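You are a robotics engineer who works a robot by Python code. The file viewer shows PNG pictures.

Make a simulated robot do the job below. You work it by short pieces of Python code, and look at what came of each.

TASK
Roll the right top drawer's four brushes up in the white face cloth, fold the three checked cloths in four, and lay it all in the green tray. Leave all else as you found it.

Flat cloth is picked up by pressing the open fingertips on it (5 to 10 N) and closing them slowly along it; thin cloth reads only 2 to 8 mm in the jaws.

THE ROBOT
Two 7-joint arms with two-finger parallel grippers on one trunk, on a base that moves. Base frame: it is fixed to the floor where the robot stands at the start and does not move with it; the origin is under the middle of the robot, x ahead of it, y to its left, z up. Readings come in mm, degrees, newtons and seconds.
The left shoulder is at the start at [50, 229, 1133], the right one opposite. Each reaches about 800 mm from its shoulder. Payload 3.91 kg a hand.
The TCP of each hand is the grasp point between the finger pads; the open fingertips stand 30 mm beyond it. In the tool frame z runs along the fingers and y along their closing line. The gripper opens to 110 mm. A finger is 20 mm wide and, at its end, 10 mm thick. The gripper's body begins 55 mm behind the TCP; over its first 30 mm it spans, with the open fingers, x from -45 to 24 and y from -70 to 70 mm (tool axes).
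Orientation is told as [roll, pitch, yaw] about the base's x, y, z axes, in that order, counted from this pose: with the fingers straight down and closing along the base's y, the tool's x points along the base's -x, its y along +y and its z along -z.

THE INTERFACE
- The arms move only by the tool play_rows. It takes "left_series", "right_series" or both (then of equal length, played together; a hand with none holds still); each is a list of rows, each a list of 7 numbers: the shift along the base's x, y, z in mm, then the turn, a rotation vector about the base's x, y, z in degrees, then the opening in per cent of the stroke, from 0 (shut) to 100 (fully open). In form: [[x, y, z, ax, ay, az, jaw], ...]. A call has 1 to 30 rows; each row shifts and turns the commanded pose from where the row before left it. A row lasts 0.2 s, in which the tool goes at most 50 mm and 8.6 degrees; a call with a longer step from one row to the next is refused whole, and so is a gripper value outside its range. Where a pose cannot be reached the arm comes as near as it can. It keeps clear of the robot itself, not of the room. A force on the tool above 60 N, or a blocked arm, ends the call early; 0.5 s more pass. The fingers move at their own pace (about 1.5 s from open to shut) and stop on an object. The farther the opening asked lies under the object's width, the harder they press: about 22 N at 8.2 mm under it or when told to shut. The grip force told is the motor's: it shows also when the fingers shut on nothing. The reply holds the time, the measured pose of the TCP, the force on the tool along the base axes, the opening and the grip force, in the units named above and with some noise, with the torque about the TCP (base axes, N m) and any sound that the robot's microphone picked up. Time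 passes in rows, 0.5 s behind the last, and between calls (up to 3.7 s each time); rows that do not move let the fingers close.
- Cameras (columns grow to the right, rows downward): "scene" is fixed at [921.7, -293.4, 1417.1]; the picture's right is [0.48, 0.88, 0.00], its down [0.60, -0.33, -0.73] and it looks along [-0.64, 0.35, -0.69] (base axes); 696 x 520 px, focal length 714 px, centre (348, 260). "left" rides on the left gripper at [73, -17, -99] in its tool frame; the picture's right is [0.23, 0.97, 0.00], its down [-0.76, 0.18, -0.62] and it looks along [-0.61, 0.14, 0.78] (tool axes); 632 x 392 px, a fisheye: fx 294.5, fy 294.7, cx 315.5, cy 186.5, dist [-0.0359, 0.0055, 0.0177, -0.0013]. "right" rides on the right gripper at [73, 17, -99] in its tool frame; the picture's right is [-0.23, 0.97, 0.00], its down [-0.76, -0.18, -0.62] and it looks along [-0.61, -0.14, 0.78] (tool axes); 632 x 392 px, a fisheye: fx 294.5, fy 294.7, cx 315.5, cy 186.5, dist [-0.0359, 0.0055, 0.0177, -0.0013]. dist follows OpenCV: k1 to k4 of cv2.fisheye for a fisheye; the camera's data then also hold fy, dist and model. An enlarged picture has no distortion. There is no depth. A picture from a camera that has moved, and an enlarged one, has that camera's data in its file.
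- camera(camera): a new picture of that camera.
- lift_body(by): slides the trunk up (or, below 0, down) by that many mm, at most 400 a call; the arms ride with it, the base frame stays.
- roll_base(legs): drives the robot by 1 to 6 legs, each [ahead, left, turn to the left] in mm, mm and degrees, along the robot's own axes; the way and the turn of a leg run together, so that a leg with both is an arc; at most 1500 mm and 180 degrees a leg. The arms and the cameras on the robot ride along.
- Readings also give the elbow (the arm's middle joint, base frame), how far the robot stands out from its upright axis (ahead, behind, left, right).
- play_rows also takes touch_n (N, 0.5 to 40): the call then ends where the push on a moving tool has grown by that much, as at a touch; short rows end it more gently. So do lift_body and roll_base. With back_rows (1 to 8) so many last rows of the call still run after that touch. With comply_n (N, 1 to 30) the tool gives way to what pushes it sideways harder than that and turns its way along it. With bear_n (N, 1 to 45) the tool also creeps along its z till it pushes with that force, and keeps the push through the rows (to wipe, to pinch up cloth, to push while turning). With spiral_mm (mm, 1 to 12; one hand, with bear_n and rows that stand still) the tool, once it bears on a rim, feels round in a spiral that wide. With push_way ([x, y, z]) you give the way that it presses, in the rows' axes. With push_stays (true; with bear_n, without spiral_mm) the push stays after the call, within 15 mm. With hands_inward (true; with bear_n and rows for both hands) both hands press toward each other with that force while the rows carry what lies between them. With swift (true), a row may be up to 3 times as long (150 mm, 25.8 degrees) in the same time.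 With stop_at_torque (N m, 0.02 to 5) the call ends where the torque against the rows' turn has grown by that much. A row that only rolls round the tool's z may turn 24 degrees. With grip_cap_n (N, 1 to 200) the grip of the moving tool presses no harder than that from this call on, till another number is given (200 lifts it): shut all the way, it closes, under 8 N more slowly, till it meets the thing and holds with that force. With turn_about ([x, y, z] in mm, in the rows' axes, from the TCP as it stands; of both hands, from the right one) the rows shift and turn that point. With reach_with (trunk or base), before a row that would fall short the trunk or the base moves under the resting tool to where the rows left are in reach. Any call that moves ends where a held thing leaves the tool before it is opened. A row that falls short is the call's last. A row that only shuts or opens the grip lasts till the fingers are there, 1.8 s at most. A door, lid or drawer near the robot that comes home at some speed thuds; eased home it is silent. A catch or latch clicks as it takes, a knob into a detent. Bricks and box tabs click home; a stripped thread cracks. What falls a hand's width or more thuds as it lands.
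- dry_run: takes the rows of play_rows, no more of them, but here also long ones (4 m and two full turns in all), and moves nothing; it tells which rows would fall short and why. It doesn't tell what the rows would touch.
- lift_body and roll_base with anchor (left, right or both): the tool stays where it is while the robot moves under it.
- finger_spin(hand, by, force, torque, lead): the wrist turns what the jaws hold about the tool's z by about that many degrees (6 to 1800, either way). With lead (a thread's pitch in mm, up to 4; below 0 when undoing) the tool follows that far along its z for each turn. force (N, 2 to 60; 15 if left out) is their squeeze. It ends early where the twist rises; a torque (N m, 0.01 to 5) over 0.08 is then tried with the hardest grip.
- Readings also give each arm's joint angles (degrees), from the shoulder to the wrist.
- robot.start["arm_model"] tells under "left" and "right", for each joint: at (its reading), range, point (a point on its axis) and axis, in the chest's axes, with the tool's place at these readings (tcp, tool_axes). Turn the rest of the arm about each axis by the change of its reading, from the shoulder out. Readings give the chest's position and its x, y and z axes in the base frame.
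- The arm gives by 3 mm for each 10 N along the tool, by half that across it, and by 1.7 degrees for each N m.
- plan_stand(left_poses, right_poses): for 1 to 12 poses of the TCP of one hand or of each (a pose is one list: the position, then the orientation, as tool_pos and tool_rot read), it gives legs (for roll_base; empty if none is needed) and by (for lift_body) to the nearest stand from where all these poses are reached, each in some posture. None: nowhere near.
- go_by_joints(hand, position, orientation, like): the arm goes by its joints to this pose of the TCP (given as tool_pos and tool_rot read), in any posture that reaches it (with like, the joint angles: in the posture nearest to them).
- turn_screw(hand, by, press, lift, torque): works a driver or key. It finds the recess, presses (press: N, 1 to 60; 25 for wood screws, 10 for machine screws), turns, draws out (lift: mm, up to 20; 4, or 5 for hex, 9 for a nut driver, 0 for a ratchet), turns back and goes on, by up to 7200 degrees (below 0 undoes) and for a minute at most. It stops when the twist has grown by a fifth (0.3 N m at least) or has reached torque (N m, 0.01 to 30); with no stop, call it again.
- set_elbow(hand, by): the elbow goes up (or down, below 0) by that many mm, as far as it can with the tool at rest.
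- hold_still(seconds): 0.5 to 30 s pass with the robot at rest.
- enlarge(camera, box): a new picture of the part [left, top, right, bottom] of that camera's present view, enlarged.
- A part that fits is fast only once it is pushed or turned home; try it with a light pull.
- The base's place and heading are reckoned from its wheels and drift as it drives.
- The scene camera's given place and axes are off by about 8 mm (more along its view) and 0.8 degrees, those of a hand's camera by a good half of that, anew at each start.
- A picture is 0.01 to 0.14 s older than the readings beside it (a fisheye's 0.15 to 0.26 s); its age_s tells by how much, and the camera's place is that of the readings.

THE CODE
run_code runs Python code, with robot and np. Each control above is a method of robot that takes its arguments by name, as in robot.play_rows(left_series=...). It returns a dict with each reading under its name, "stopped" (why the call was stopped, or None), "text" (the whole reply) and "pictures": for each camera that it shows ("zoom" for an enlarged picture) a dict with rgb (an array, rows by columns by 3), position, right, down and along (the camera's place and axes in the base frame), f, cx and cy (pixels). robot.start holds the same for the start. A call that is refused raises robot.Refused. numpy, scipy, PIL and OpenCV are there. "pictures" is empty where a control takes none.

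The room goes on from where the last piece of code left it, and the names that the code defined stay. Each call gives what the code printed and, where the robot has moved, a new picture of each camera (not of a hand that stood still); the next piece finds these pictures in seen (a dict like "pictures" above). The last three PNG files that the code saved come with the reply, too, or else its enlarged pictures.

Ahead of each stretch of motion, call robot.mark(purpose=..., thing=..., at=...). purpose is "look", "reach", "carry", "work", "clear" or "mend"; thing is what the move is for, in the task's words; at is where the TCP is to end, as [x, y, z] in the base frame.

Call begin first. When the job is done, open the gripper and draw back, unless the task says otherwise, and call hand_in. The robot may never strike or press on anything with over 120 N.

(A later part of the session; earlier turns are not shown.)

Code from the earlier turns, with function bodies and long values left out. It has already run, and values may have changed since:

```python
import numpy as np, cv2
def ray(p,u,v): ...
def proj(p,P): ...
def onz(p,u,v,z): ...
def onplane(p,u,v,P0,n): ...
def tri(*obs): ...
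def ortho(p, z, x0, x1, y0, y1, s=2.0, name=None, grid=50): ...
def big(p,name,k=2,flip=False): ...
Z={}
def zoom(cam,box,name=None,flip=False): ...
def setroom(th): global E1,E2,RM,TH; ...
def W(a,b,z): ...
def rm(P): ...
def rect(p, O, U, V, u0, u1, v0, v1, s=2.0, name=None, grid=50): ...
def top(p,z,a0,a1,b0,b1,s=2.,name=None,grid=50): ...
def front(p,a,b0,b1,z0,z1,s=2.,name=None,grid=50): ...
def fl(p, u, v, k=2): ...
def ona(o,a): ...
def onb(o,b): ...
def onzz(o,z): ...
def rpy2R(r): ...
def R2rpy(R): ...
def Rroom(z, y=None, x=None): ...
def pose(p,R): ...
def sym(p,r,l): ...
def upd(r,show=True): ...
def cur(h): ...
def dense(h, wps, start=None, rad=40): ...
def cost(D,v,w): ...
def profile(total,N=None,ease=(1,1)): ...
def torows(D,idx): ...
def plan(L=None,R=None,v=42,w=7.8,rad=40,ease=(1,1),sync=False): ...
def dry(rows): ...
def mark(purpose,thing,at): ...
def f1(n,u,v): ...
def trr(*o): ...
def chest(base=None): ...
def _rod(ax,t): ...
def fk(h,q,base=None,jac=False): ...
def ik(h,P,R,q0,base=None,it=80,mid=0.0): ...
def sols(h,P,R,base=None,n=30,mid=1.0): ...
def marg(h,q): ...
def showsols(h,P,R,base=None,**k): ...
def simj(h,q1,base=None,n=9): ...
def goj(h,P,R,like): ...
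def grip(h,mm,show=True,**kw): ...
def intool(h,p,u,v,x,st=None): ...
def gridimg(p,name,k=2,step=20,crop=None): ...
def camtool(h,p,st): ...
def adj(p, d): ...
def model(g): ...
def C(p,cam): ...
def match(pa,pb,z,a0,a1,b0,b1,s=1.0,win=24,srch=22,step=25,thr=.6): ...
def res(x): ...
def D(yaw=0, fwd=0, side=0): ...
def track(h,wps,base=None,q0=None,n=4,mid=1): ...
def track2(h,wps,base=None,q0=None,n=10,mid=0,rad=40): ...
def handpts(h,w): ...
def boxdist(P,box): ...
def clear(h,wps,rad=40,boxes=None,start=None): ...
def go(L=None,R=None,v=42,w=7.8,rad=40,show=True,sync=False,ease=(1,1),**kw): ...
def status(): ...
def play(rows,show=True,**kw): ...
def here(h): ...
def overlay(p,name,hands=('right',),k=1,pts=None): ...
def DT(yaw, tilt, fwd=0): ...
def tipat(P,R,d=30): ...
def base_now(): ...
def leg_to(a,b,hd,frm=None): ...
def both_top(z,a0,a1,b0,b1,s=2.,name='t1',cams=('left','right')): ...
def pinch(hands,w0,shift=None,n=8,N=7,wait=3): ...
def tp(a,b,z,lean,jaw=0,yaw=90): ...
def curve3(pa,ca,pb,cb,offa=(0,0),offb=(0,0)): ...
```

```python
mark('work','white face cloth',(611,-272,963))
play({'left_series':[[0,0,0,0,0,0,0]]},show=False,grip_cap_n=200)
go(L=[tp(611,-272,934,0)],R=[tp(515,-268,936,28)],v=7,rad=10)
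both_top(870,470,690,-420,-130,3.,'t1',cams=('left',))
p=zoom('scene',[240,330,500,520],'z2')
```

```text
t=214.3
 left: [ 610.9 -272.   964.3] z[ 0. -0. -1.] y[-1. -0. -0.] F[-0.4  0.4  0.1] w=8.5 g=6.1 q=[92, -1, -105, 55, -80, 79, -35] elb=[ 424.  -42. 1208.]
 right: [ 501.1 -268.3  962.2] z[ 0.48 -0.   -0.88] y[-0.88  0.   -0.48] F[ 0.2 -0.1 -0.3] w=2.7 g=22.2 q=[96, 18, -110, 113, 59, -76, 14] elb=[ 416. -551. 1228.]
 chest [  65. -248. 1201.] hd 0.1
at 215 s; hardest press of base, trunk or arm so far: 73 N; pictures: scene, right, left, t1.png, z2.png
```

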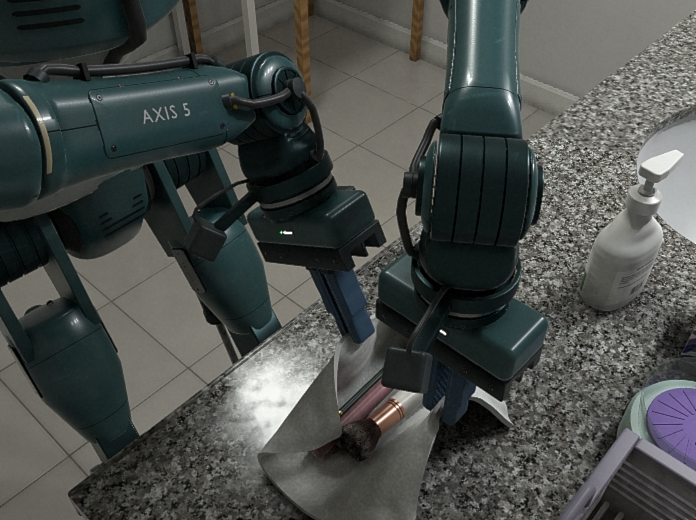

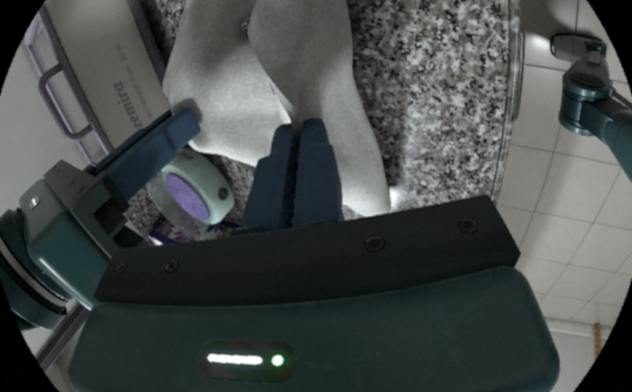

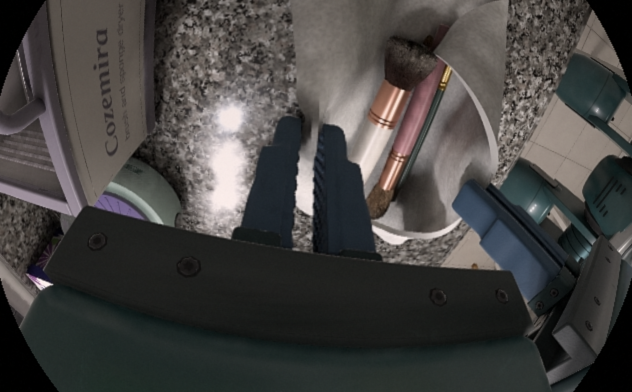

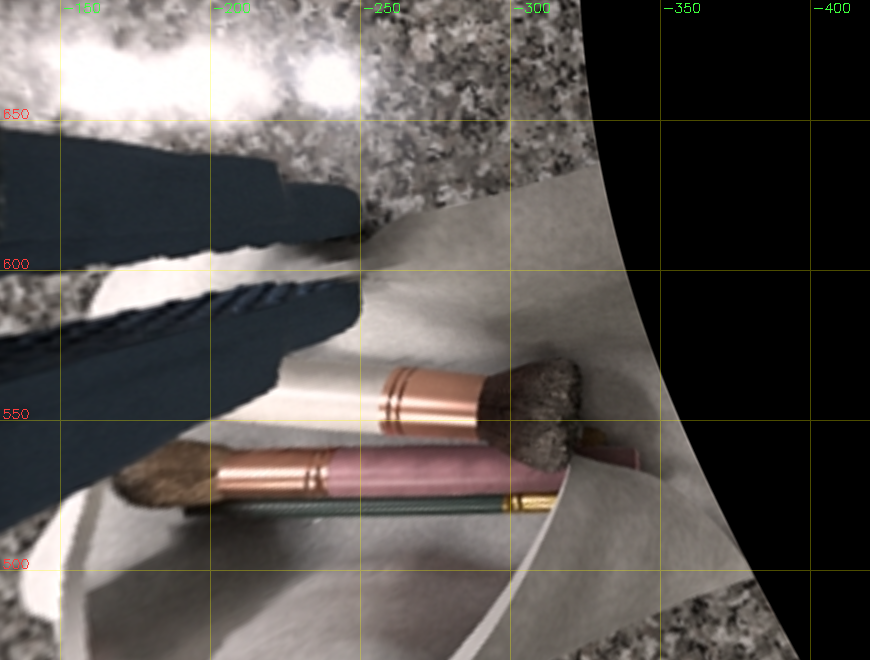

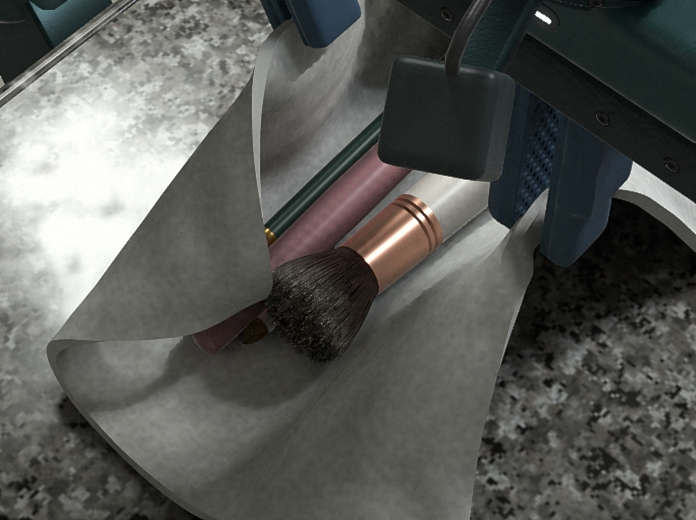

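```python
p=zoom('left',[340,0,520,130],'z1')
p=zoom('left',[340,150,520,280],'z3')
p=zoom('scene',[240,330,500,520],'z2')
```

```text
at 216 s; hardest press of base, trunk or arm so far: 73 N; pictures: z1.png, z3.png, z2.png
```

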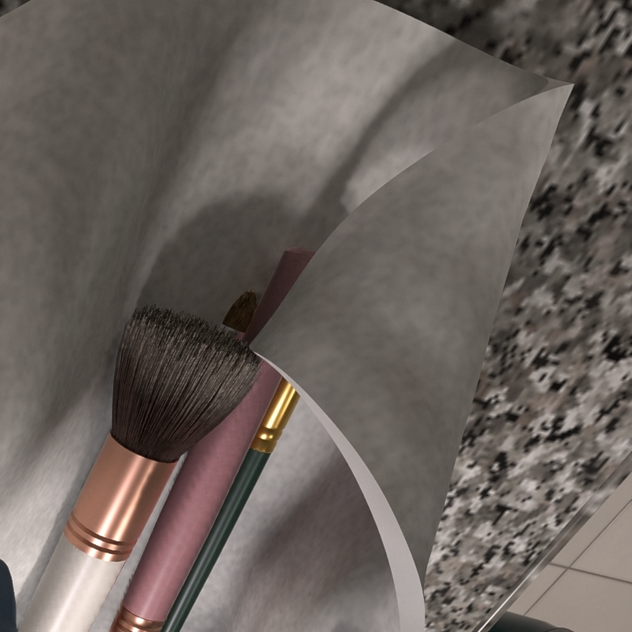

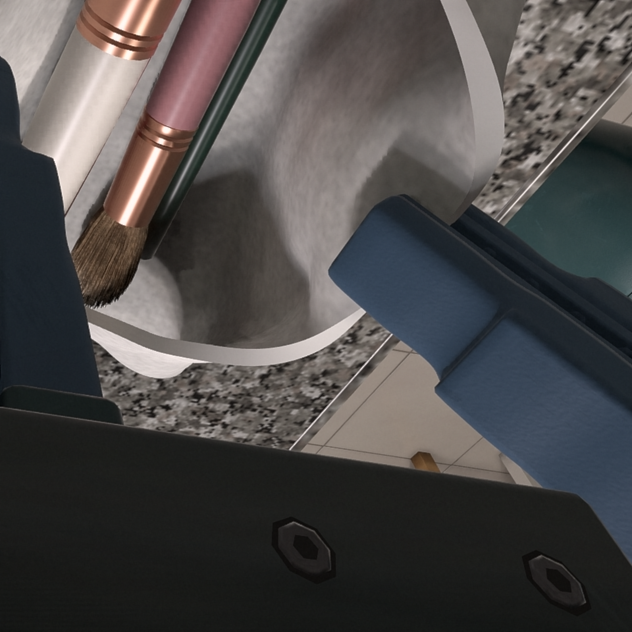

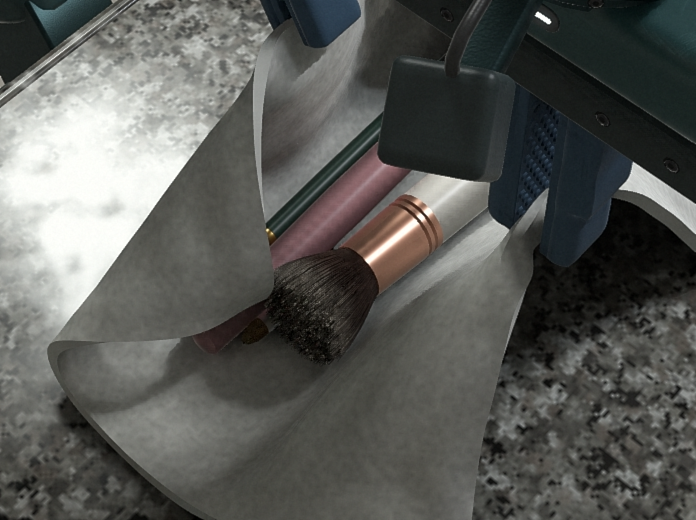

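```python
mark('work','white face cloth',tp(567,-270,905,46)[0])
go(R=[tp(546,-270,932,42),tp(564,-270,917,46),tp(567,-270,906,46)],v=8,w=5,rad=12)
p=zoom('left',[330,0,560,200],'z1')
p=zoom('scene',[240,330,500,520],'z2')
```

```text
t=217.8
 left: [ 611.1 -271.8  964.2] z[ 0. -0. -1.] y[-1.  0. -0.] F[-0.4  0.3  0.1] w=8.5 g=6.1 q=[92, -1, -105, 55, -80, 79, -35] elb=[ 424.  -42. 1207.]
 right: [ 545.1 -269.   927.4] z[ 0.72  0.   -0.7 ] y[-0.7  -0.   -0.72] F[ 0.4  0.1 -0.2] w=2.7 g=21.9 q=[92, 14, -119, 109, 34, -76, 24] elb=[ 420. -535. 1200.]
 chest [  65. -248. 1201.] hd 0.1
at 218 s; hardest press of base, trunk or arm so far: 73 N; pictures: scene, right, z1.png, z2.png
```

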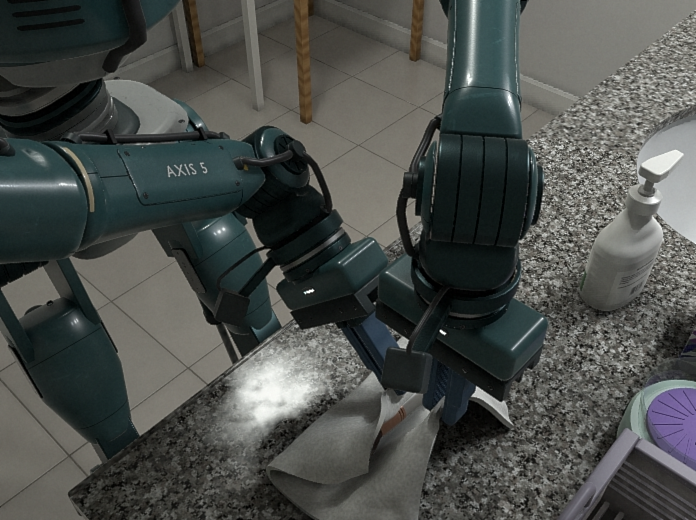

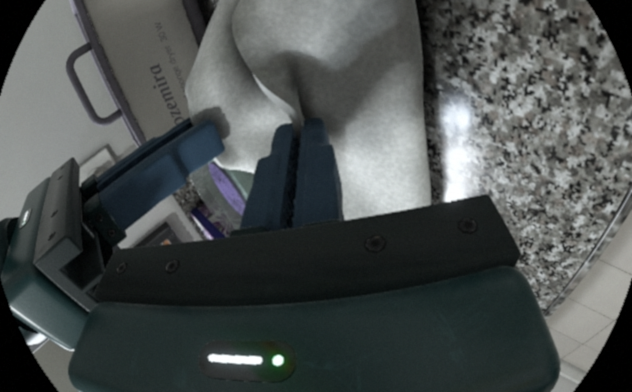

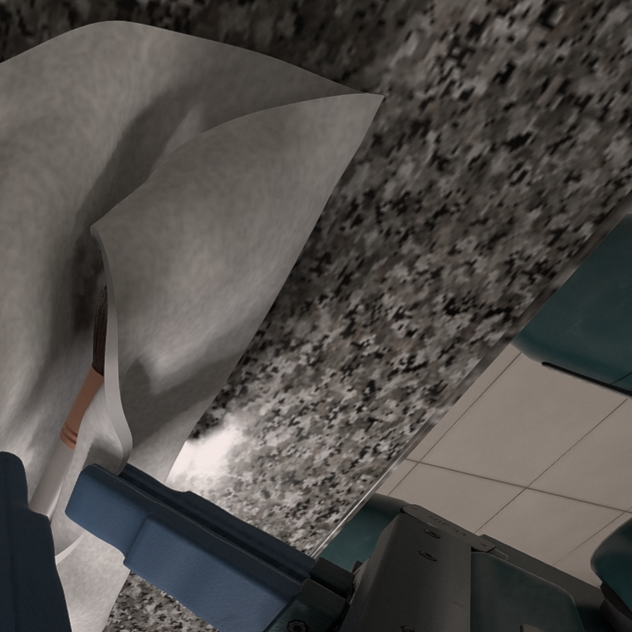

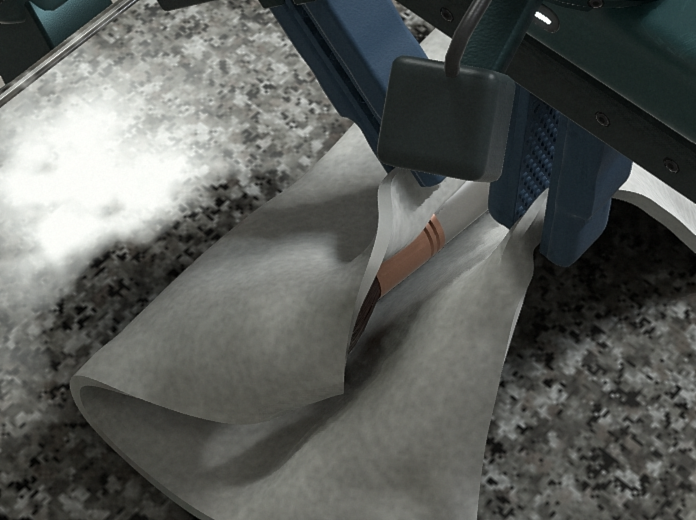

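```python
both_top(880,470,690,-420,-130,3.,'t1',cams=('left',))
both_top(875,470,690,-420,-130,3.,'t2',cams=('right',))
p=zoom('left',[340,150,480,280],'z3',flip=True)
```

```text
at 218 s; hardest press of base, trunk or arm so far: 73 N; pictures: t1.png, t2.png, z3.png
```

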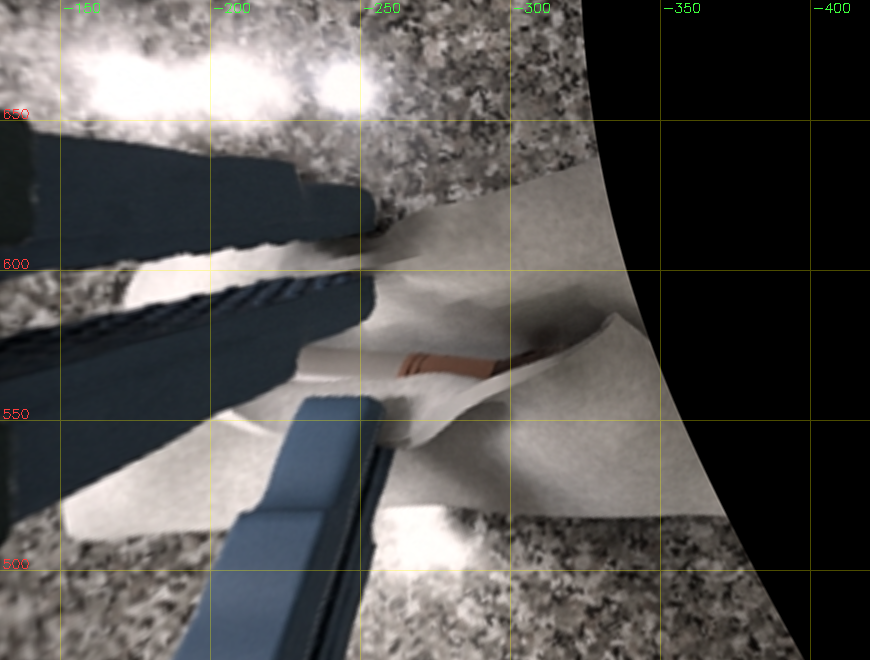

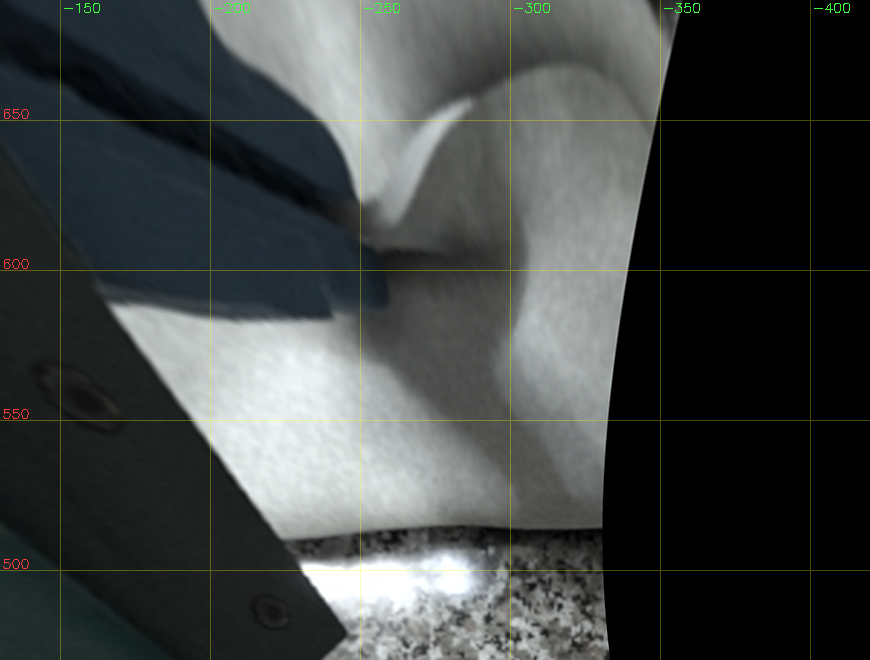

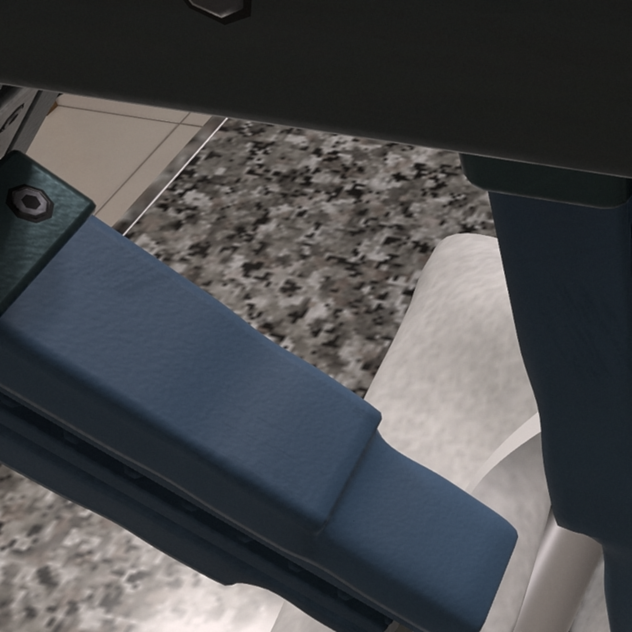

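```python
mark('clear','white face cloth',(530,-480,985))
play({'right_series':[[0,0,3,0,0,0,13/1.1]]*1+[[0,0,0,0,0,0,13/1.1]]},show=False)
go(R=[tp(556,-270,925,46,13),tp(530,-290,950,42,13),((520,-400,985),D(90,15,10),30),((530,-480,985),D(90,0,22),40)],v=30,w=7,rad=25,ease=(2,1))
both_top(880,470,690,-420,-130,3.,'t1',cams=('left',))
p=zoom('scene',[240,330,500,520],'z2')
```

```text
t=221.2
 left: [ 611.2 -271.6  964.3] z[ 0. -0. -1.] y[-1. -0. -0.] F[-0.5  0.2  0.1] w=8.5 g=6.0 q=[92, -1, -105, 55, -80, 79, -35] elb=[ 424.  -42. 1206.]
 right: [ 530.  -479.7  986.1] z[ 0.01  0.38 -0.93] y[-1.    0.   -0.01] F[-0.2  0.2 -0.1] w=38.9 g=0.0 q=[100, 58, -109, 100, 111, -64, -55] elb=[ 294. -729. 1222.]
 chest [  65. -248. 1198.] hd 0.1
at 221 s; hardest press of base, trunk or arm so far: 73 N; pictures: scene, right, t1.png, z2.png
```

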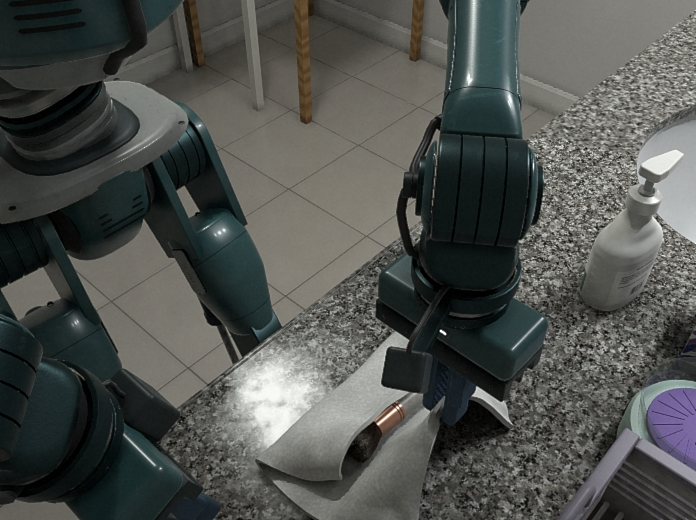

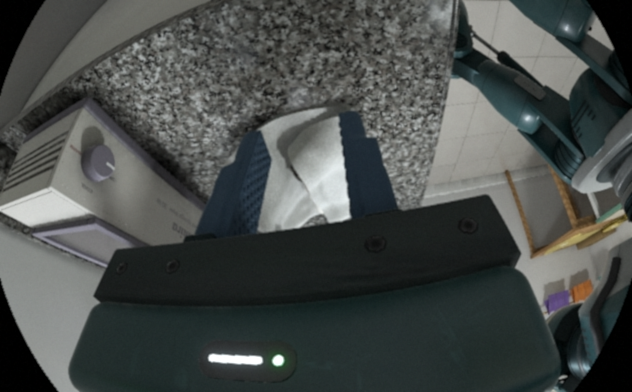

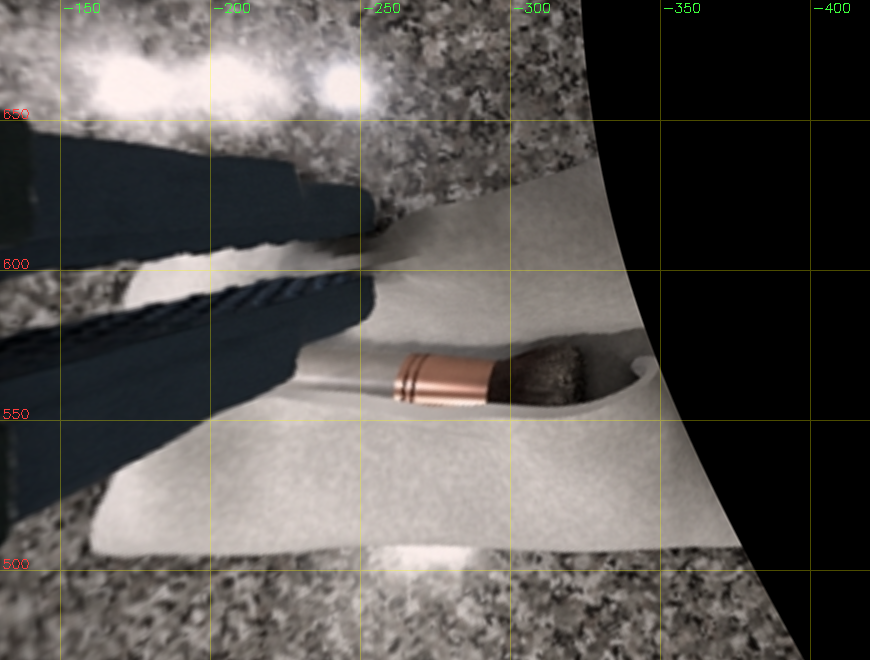

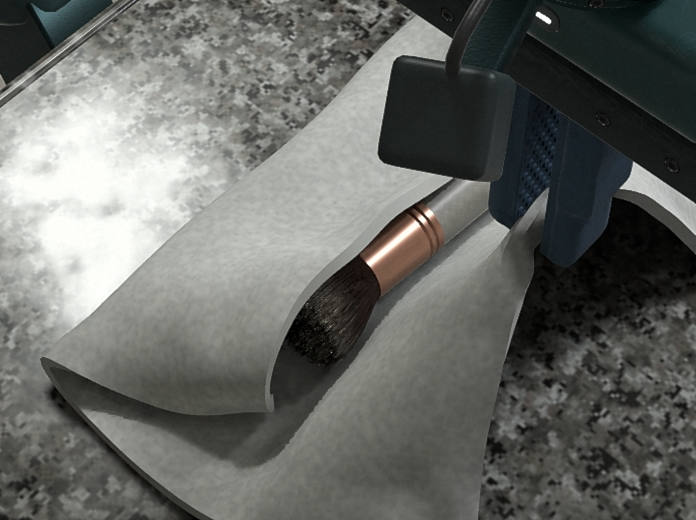

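```python
mark('work','white face cloth',tp(508,-272,893,58)[0])
go(L=[tp(596,-272,944,0),tp(566,-272,950,8),tp(538,-272,941,30)],v=10,w=5,rad=14,ease=(1,1))
both_top(885,470,690,-420,-130,3.,'t1',cams=('left',))
p=zoom('scene',[240,330,500,520],'z2')
```

```text
t=223.9
 left: [ 522.8 -272.6  966.6] z[ 0.5   0.   -0.87] y[-0.87  0.   -0.5 ] F[-0.6  0.2  0.4] w=8.5 g=5.5 q=[103, 6, -116, 103, -114, 69, 16] elb=[ 419.   -3. 1262.]
 right: [ 530.  -479.8  986. ] z[ 0.01  0.37 -0.93] y[-1.    0.   -0.01] F[-0.3 -0.1 -0.3] w=38.9 g=0.1 q=[99, 58, -110, 100, 111, -64, -55] elb=[ 295. -729. 1225.]
 chest [  65. -248. 1202.] hd 0.1
at 224 s; hardest press of base, trunk or arm so far: 73 N; pictures: scene, left, t1.png, z2.png
```

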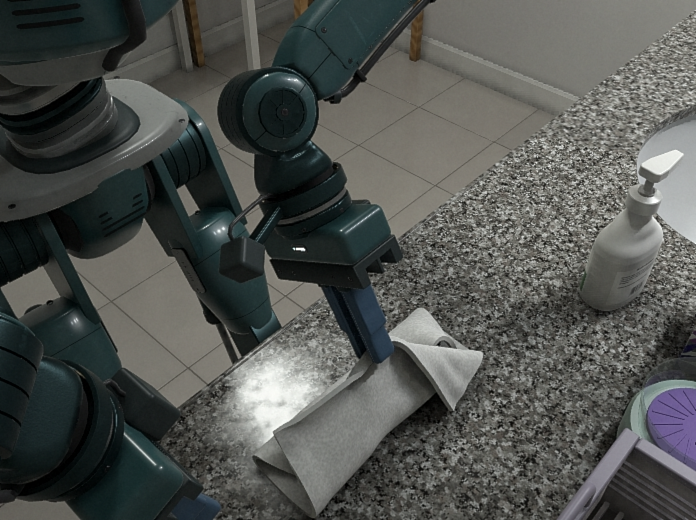

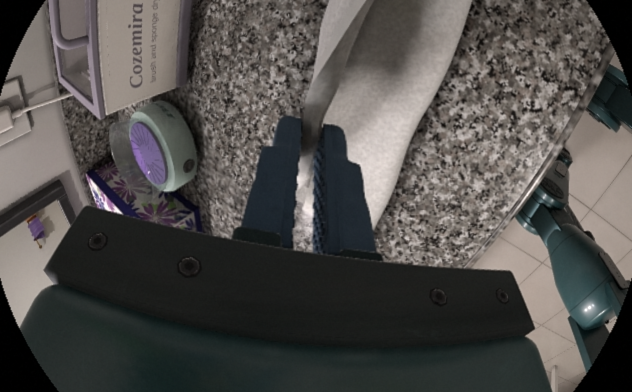

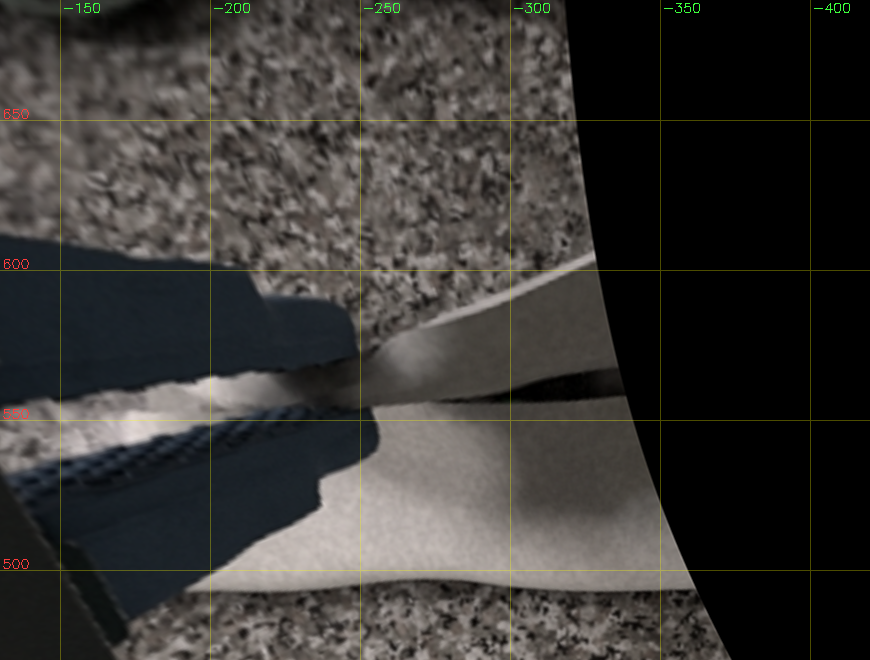

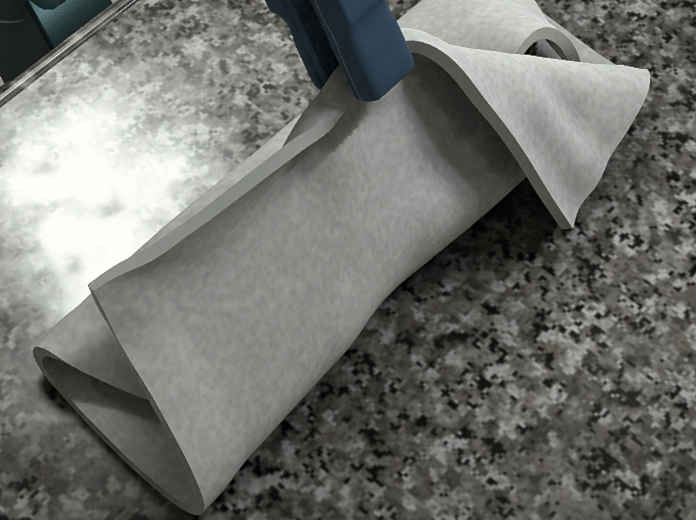

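```python
p=zoom('scene',[370,295,500,420],'z2')
p=zoom('right',[240,80,370,240],'z1',flip=True)
ps=C(Z['z2'],'scene')
```

```text
at 227 s; hardest press of base, trunk or arm so far: 73 N; pictures: z2.png, z1.png
```

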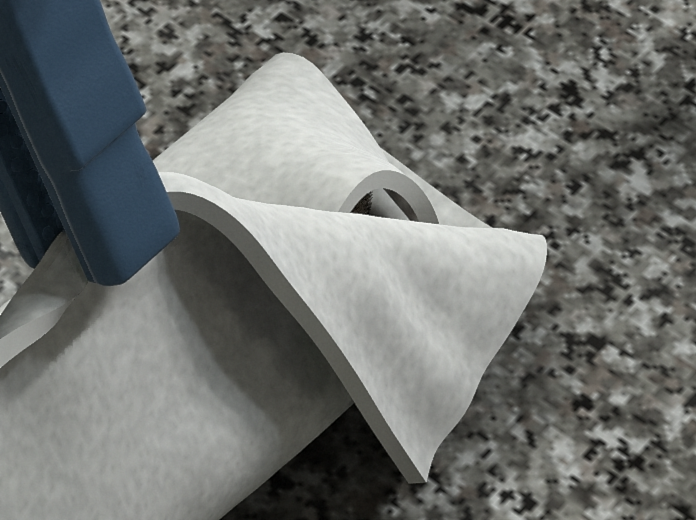

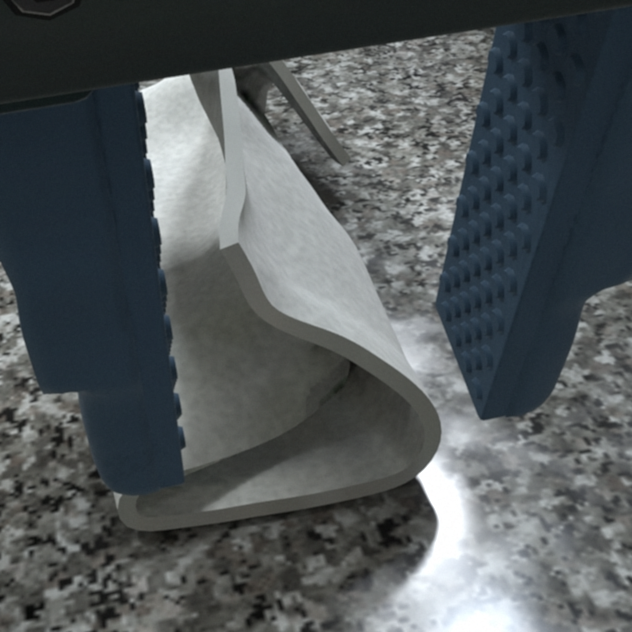

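```python
go(L=[tp(517,-272,922,46),tp(508,-272,904,55)],v=10,w=5,rad=14)
p=zoom('scene',[240,300,500,520],'z2')
p=zoom('right',[240,80,370,240],'z1',flip=True)
both_top(885,470,690,-420,-130,3.,'t1',cams=('scene',))
```

```text
t=228.7
 left: [ 483.7 -272.   921.5] z[ 0.82 -0.   -0.57] y[-0.57  0.   -0.82] F[-0.6  0.1  0.7] w=8.0 g=4.6 q=[96, -5, -129, 112, -147, 87, 46] elb=[ 422.  -58. 1220.]
 right: [ 530.  -479.8  986. ] z[ 0.01  0.37 -0.93] y[-1.    0.   -0.01] F[-0.1  0.  -0.2] w=38.9 g=0.1 q=[99, 58, -110, 100, 111, -64, -55] elb=[ 295. -729. 1225.]
 chest [  65. -248. 1202.] hd 0.1
at 229 s; hardest press of base, trunk or arm so far: 73 N; pictures: scene, left, z2.png, z1.png, t1.png
```

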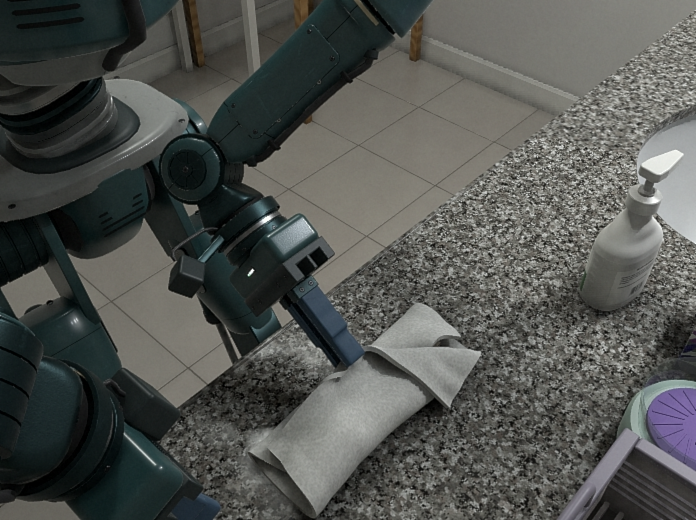

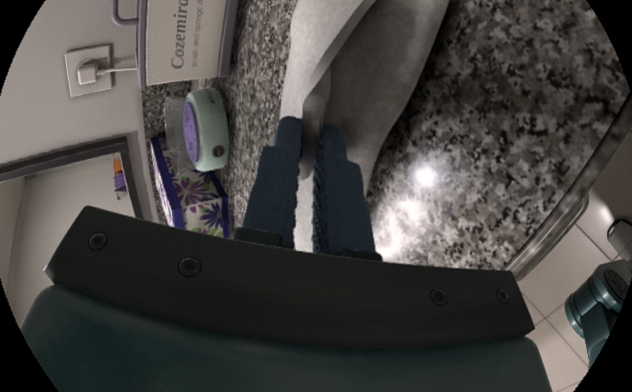

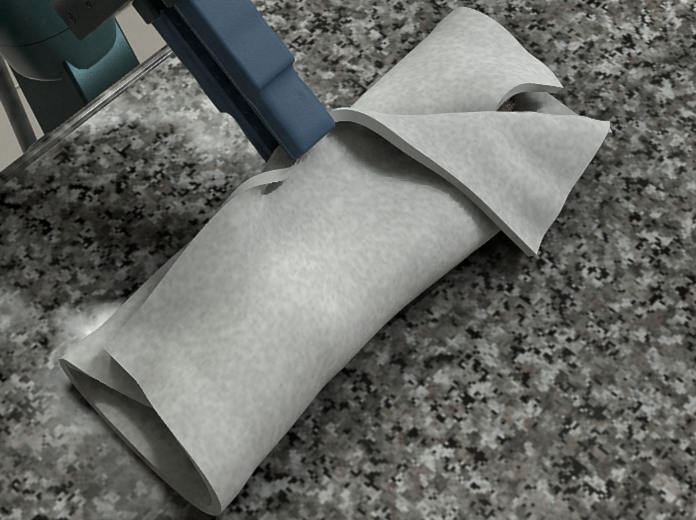

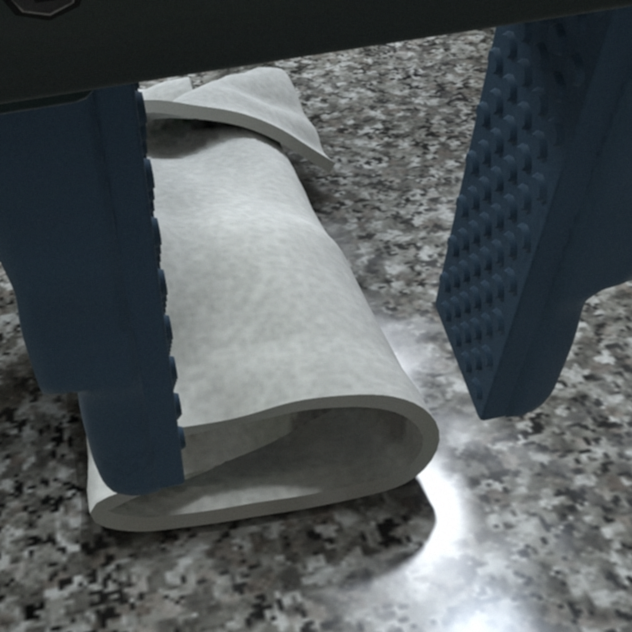

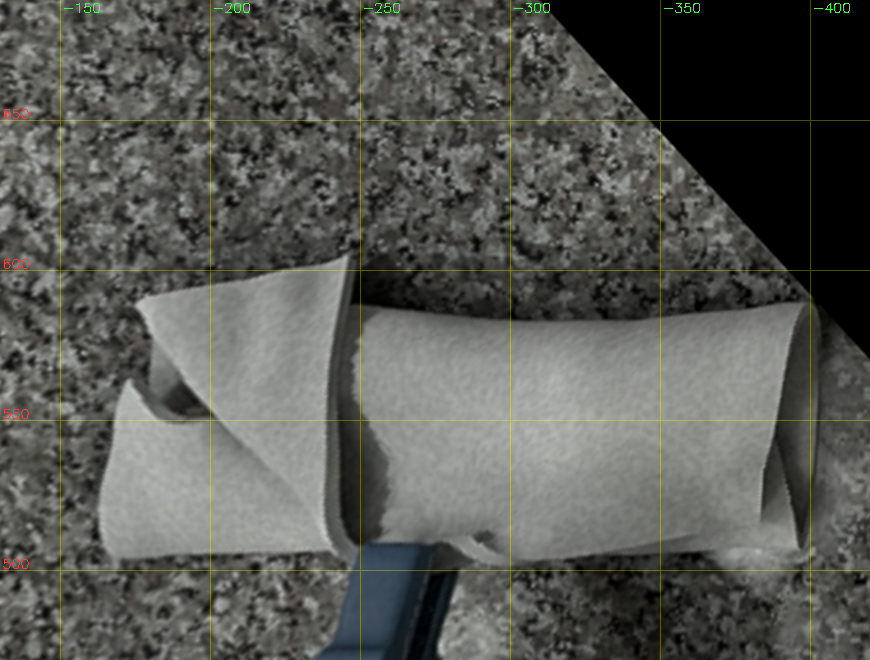

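```python
ps=C(Z['z2'],'scene'); pr=C(Z['z1'],'right')
f=lambda u,v:(pr,631-u,631-v)
print('tip',trr((ps,535,252),f(332,163)))
print('left far end',trr((ps,608,123),f(280,70)))
print('right far bight',trr((ps,220,505),f(436,440)))
print('right near bight',trr((ps,61,360),f(90,510)))
for x in curve3(pr,[(631-u,631-v) for u,v in [(150,108),(200,110),(250,122),(290,141),(325,160)]],ps,[(340,113),(380,130),(430,162),(480,202),(532,250)]): print(x)
for x in curve3(pr,[(631-u,631-v) for u,v in [(190,424),(260,412),(320,398),(380,398),(420,410),(438,440),(420,472),(380,490)]],ps,[(106,348),(130,385),(160,412),(195,455),(218,490),(221,510),(205,510),(170,485)]): print(x)
```

```text
tip (array([ 594.1, -229.2,  862.5]), [3.2, 3.2])
left far end (array([ 586. , -171.5,  880. ]), [1.2, 1.2])
right far bight (array([ 578.6, -388.9,  866.5]), [2.8, 2.8])
right near bight (array([ 493.6, -387.7,  864.7]), [3.8, 3.8])
(array([ 524.8, -261.4,  912.4]), np.float64(0.01))
(array([ 541.5, -253.7,  905.6]), np.float64(0.06))
(array([ 558.9, -246.7,  895.2]), np.float64(0.1))
(array([ 573.9, -239.8,  882.1]), np.float64(0.03))
(array([ 587.5, -234.6,  869.4]), np.float64(0.09))
(array([ 517.2, -382.9,  884.3]), np.float64(0.2))
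(array([ 533.4, -387.9,  888.1]), np.float64(0.17))
(array([ 547.8, -388.7,  889.3]), np.float64(0.17))
(array([ 561.8, -390. ,  887.1]), np.float64(0.16))
(array([ 571.7, -390. ,  881. ]), np.float64(0.14))
(array([ 571.9, -402.5,  882.2]), np.float64(0.12))
(array([ 573.4, -384.8,  856. ]), np.float64(0.0))
(array([ 564. , -379.9,  847.7]), np.float64(0.02))
at 229 s; hardest press of base, trunk or arm so far: 73 N; pictures: none, as the robot has not moved
```

```python
def CS(p):
    q=dict(C(p,'scene')); s=robot.start['pictures']['scene']
    q['position']=np.array(q['position'])-2.9*np.array(s['right'])-5.1*np.array(s['down']); return q
ps=CS(Z['z2'])
print('tip',trr((ps,535,252),f(332,163)))
print('left far end',trr((ps,608,123),f(280,70)))
print('right far bight',trr((ps,220,505),f(436,440)))
print('right near bight',trr((ps,61,360),f(90,510)))
for x in curve3(pr,[(631-u,631-v) for u,v in [(150,108),(200,110),(250,122),(290,141),(325,160)]],ps,[(340,113),(380,130),(430,162),(480,202),(532,250)]): print(x)
for x in curve3(pr,[(631-u,631-v) for u,v in [(190,424),(260,412),(320,398),(380,398),(420,410)]],ps,[(106,348),(130,385),(160,412),(195,455),(218,490),(221,510),(205,510),(170,485)]): print(x)
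```

```text
tip (array([ 591.6, -229.9,  865. ]), [0.5, 0.5])
left far end (array([ 583.6, -171.9,  882.2]), [1.6, 1.6])
right far bight (array([ 576. , -390.2,  870.4]), [0.4, 0.4])
right near bight (array([ 491.7, -388.6,  868.3]), [1.1, 1.1])
(array([ 525.2, -254.5,  909.3]), np.float64(0.05))
(array([ 542.1, -249. ,  903.5]), np.float64(0.05))
(array([ 559.4, -243.2,  893.5]), np.float64(0.09))
(array([ 574.4, -237. ,  880.7]), np.float64(0.05))
(array([ 588.1, -231.7,  868. ]), np.float64(0.01))
(array([ 517.2, -382.4,  883.9]), np.float64(0.09))
(array([ 533.8, -385.6,  886. ]), np.float64(0.01))
(array([ 548.1, -387. ,  887.9]), np.float64(0.06))
(array([ 562.3, -388.5,  885.8]), np.float64(0.01))
(array([ 571.9, -389.6,  880.6]), np.float64(0.11))
at 229 s; hardest press of base, trunk or arm so far: 73 N; pictures: none, as the robot has not moved
```

```python
mark('work','white face cloth',tp(522,-178,898,-10)[0])
wps=[((575,-380,965),D(90,-5,8),0),tp(578,-285,905,-10),tp(575,-258,890,-10),tp(556,-228,896,-10),tp(540,-205,897,-10)]
go(R=wps[:3],v=30,w=7,rad=25,show=False)
go(R=wps[3:],v=9,w=7,rad=8)
p=zoom('scene',[300,260,520,440],'z2')
```

```text
t=234.2
 left: [ 483.8 -271.9  921.6] z[ 0.82 -0.   -0.57] y[-0.57  0.   -0.82] F[-0.6  0.2  0.7] w=8.0 g=5.0 q=[96, -5, -129, 112, -147, 87, 47] elb=[ 422.  -60. 1222.]
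 right: [ 545.6 -206.   926.4] z[-0.18  0.   -0.98] y[-0.98  0.    0.18] F[-0.  -0.4  0.3] w=0.0 g=16.0 q=[91, -2, -111, 62, 111, -77, -31] elb=[ 425. -450. 1201.]
 chest [  65. -248. 1200.] hd 0.1
at 234 s; hardest press of base, trunk or arm so far: 73 N; pictures: scene, right, z2.png
```

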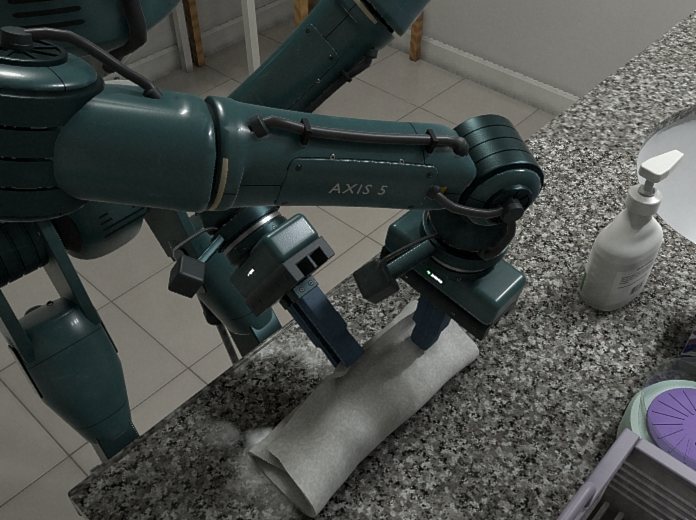

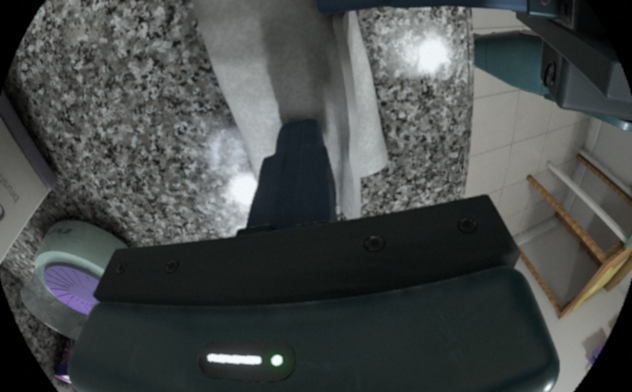

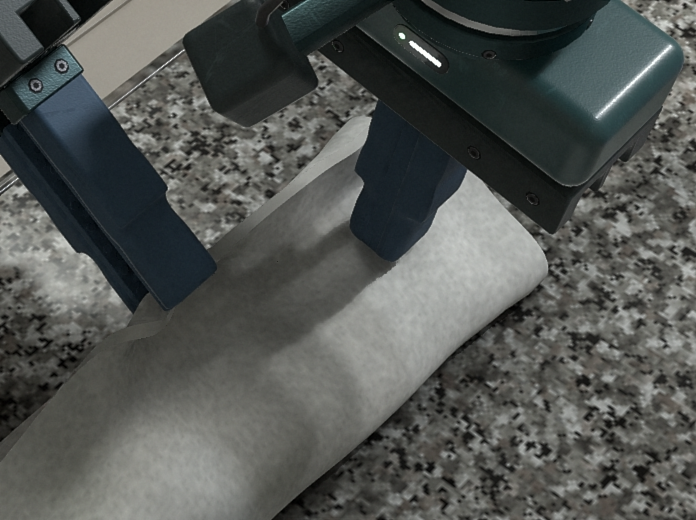

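```python
L1=[tp(508,-272,904,55),tp(508,-272,904,55),tp(520,-272,926,15),tp(529,-272,935,-14),tp(529,-272,935,-14)]
R1=[((575,-260,965),D(90,-5),0),((560,-440,990),D(90,5),0),((480,-470,975),D(90,35),0),tp(470,-400,915,56),tp(474,-246,884,58)]
rows=plan(L=L1,R=R1,v=36,w=7.5,rad=30,sync=True); d=dry(rows)
```

```text
23 rows: every row is in reach
at 234 s; hardest press of base, trunk or arm so far: 73 N; pictures: scene
```

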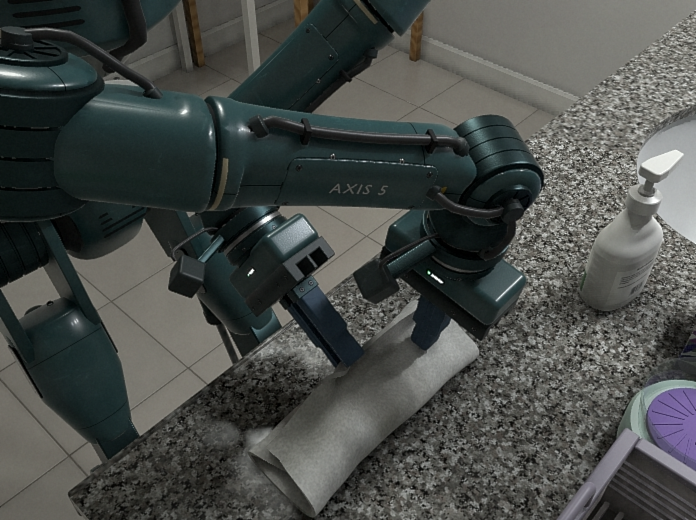

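```python
mark('reach','white face cloth',tp(474,-246,884,58)[0])
play(rows)
p=zoom('scene',[220,290,500,520],'z2')
```

```text
t=239.6
 left: [ 536.1 -272.6  963.3] z[-0.24 -0.01 -0.97] y[-0.97 -0.    0.24] F[-0.3  0.3  0.3] w=3.9 g=22.0 q=[92, 3, -105, 66, -70, 84, -30] elb=[ 425.  -22. 1209.]
 right: [ 447.9 -244.8  899.8] z[ 0.85 -0.01 -0.53] y[-0.53  0.   -0.85] F[ 0.8 -0.3 -0.4] w=0.0 g=16.8 q=[71, 8, -117, 117, 8, -104, 29] elb=[ 405. -504. 1093.]
 chest [  65. -248. 1202.] hd 0.1
at 240 s; hardest press of base, trunk or arm so far: 73 N; pictures: scene, right, left, z2.png
```

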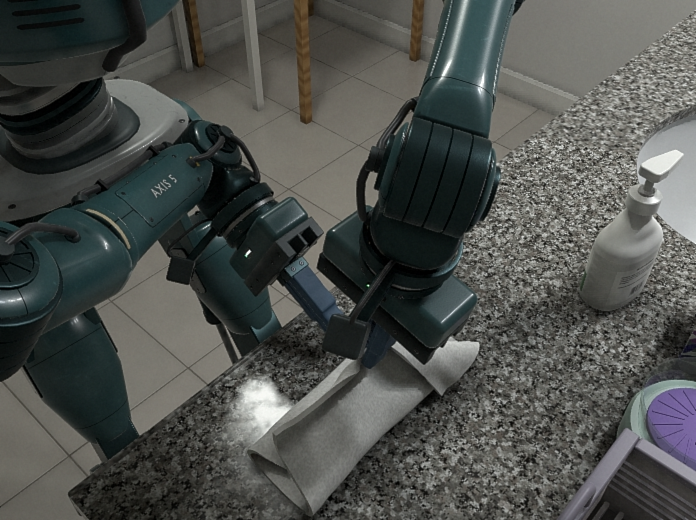

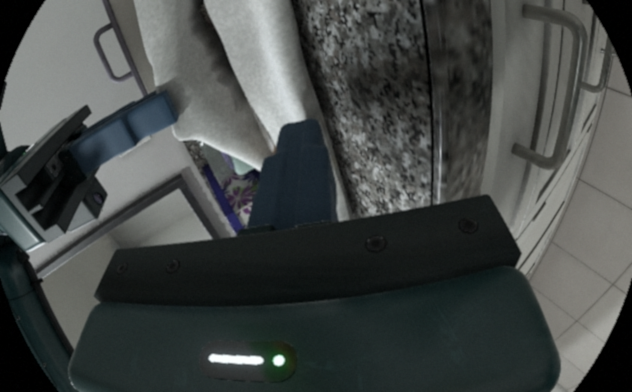

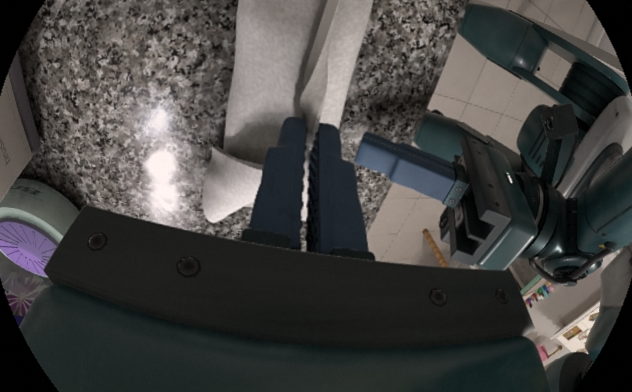

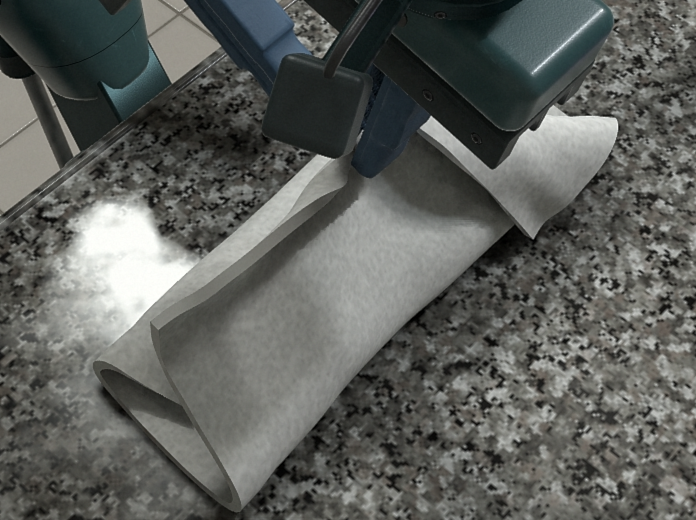

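```python
p=zoom('right',[130,0,390,240],'z1',flip=True)
both_top(880,470,690,-420,-130,3.,'t1',cams=('left',))
```

```text
at 240 s; hardest press of base, trunk or arm so far: 73 N; pictures: z1.png, t1.png
```

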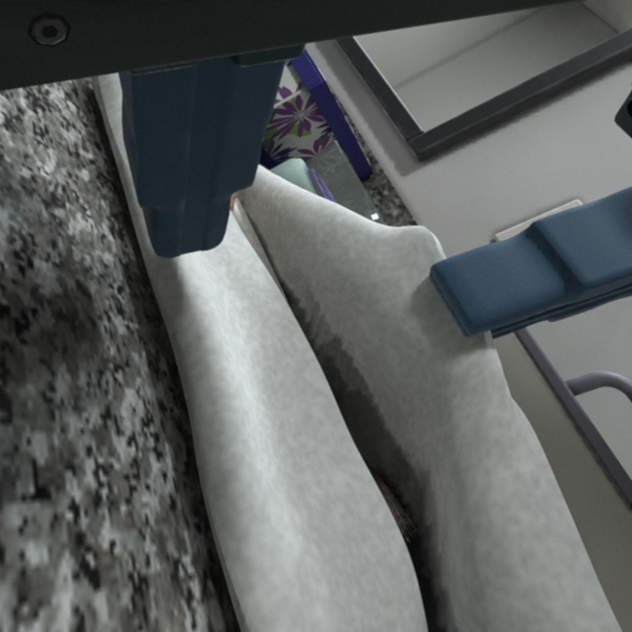

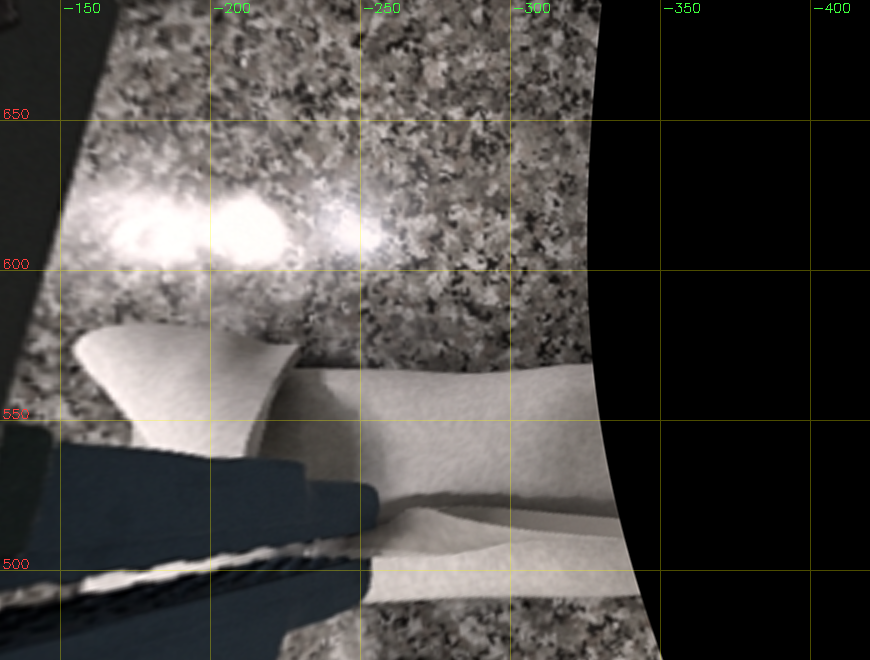

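```python
def tc(a,b,z,lean=58): # waypoint by the lower outer corner of the closed tips
    s,c=np.sin(np.radians(lean)),np.cos(np.radians(lean)); return tp(a+10*c,b,z+10*s,lean)
mark('work','white face cloth',tc(536,-246,886)[0])
go(R=[tc(487,-246,877),tc(502,-246,879),tc(518,-246,883),tc(535,-246,886)],v=7,rad=6,touch_n=8)
p=zoom('right',[130,0,390,240],'z1',flip=True)
both_top(880,470,690,-420,-130,3.,'t1',cams=('left',))
p=zoom('scene',[220,290,500,520],'z2')
```

```text
t=243.5
 left: [ 536.1 -272.5  963.4] z[-0.24 -0.01 -0.97] y[-0.97 -0.    0.24] F[-0.3  0.3  0.3] w=3.9 g=22.4 q=[92, 3, -105, 66, -70, 84, -30] elb=[ 425.  -22. 1210.]
 right: [ 515.2 -246.8  910.2] z[ 0.85  0.   -0.53] y[-0.53 -0.   -0.85] F[ 0.4 -0.4 -0.5] w=0.0 g=16.9 q=[76, 12, -114, 110, 11, -92, 24] elb=[ 411. -522. 1118.]
 chest [  65. -248. 1202.] hd 0.1
at 243 s; hardest press of base, trunk or arm so far: 73 N; pictures: scene, right, z1.png, t1.png, z2.png
```

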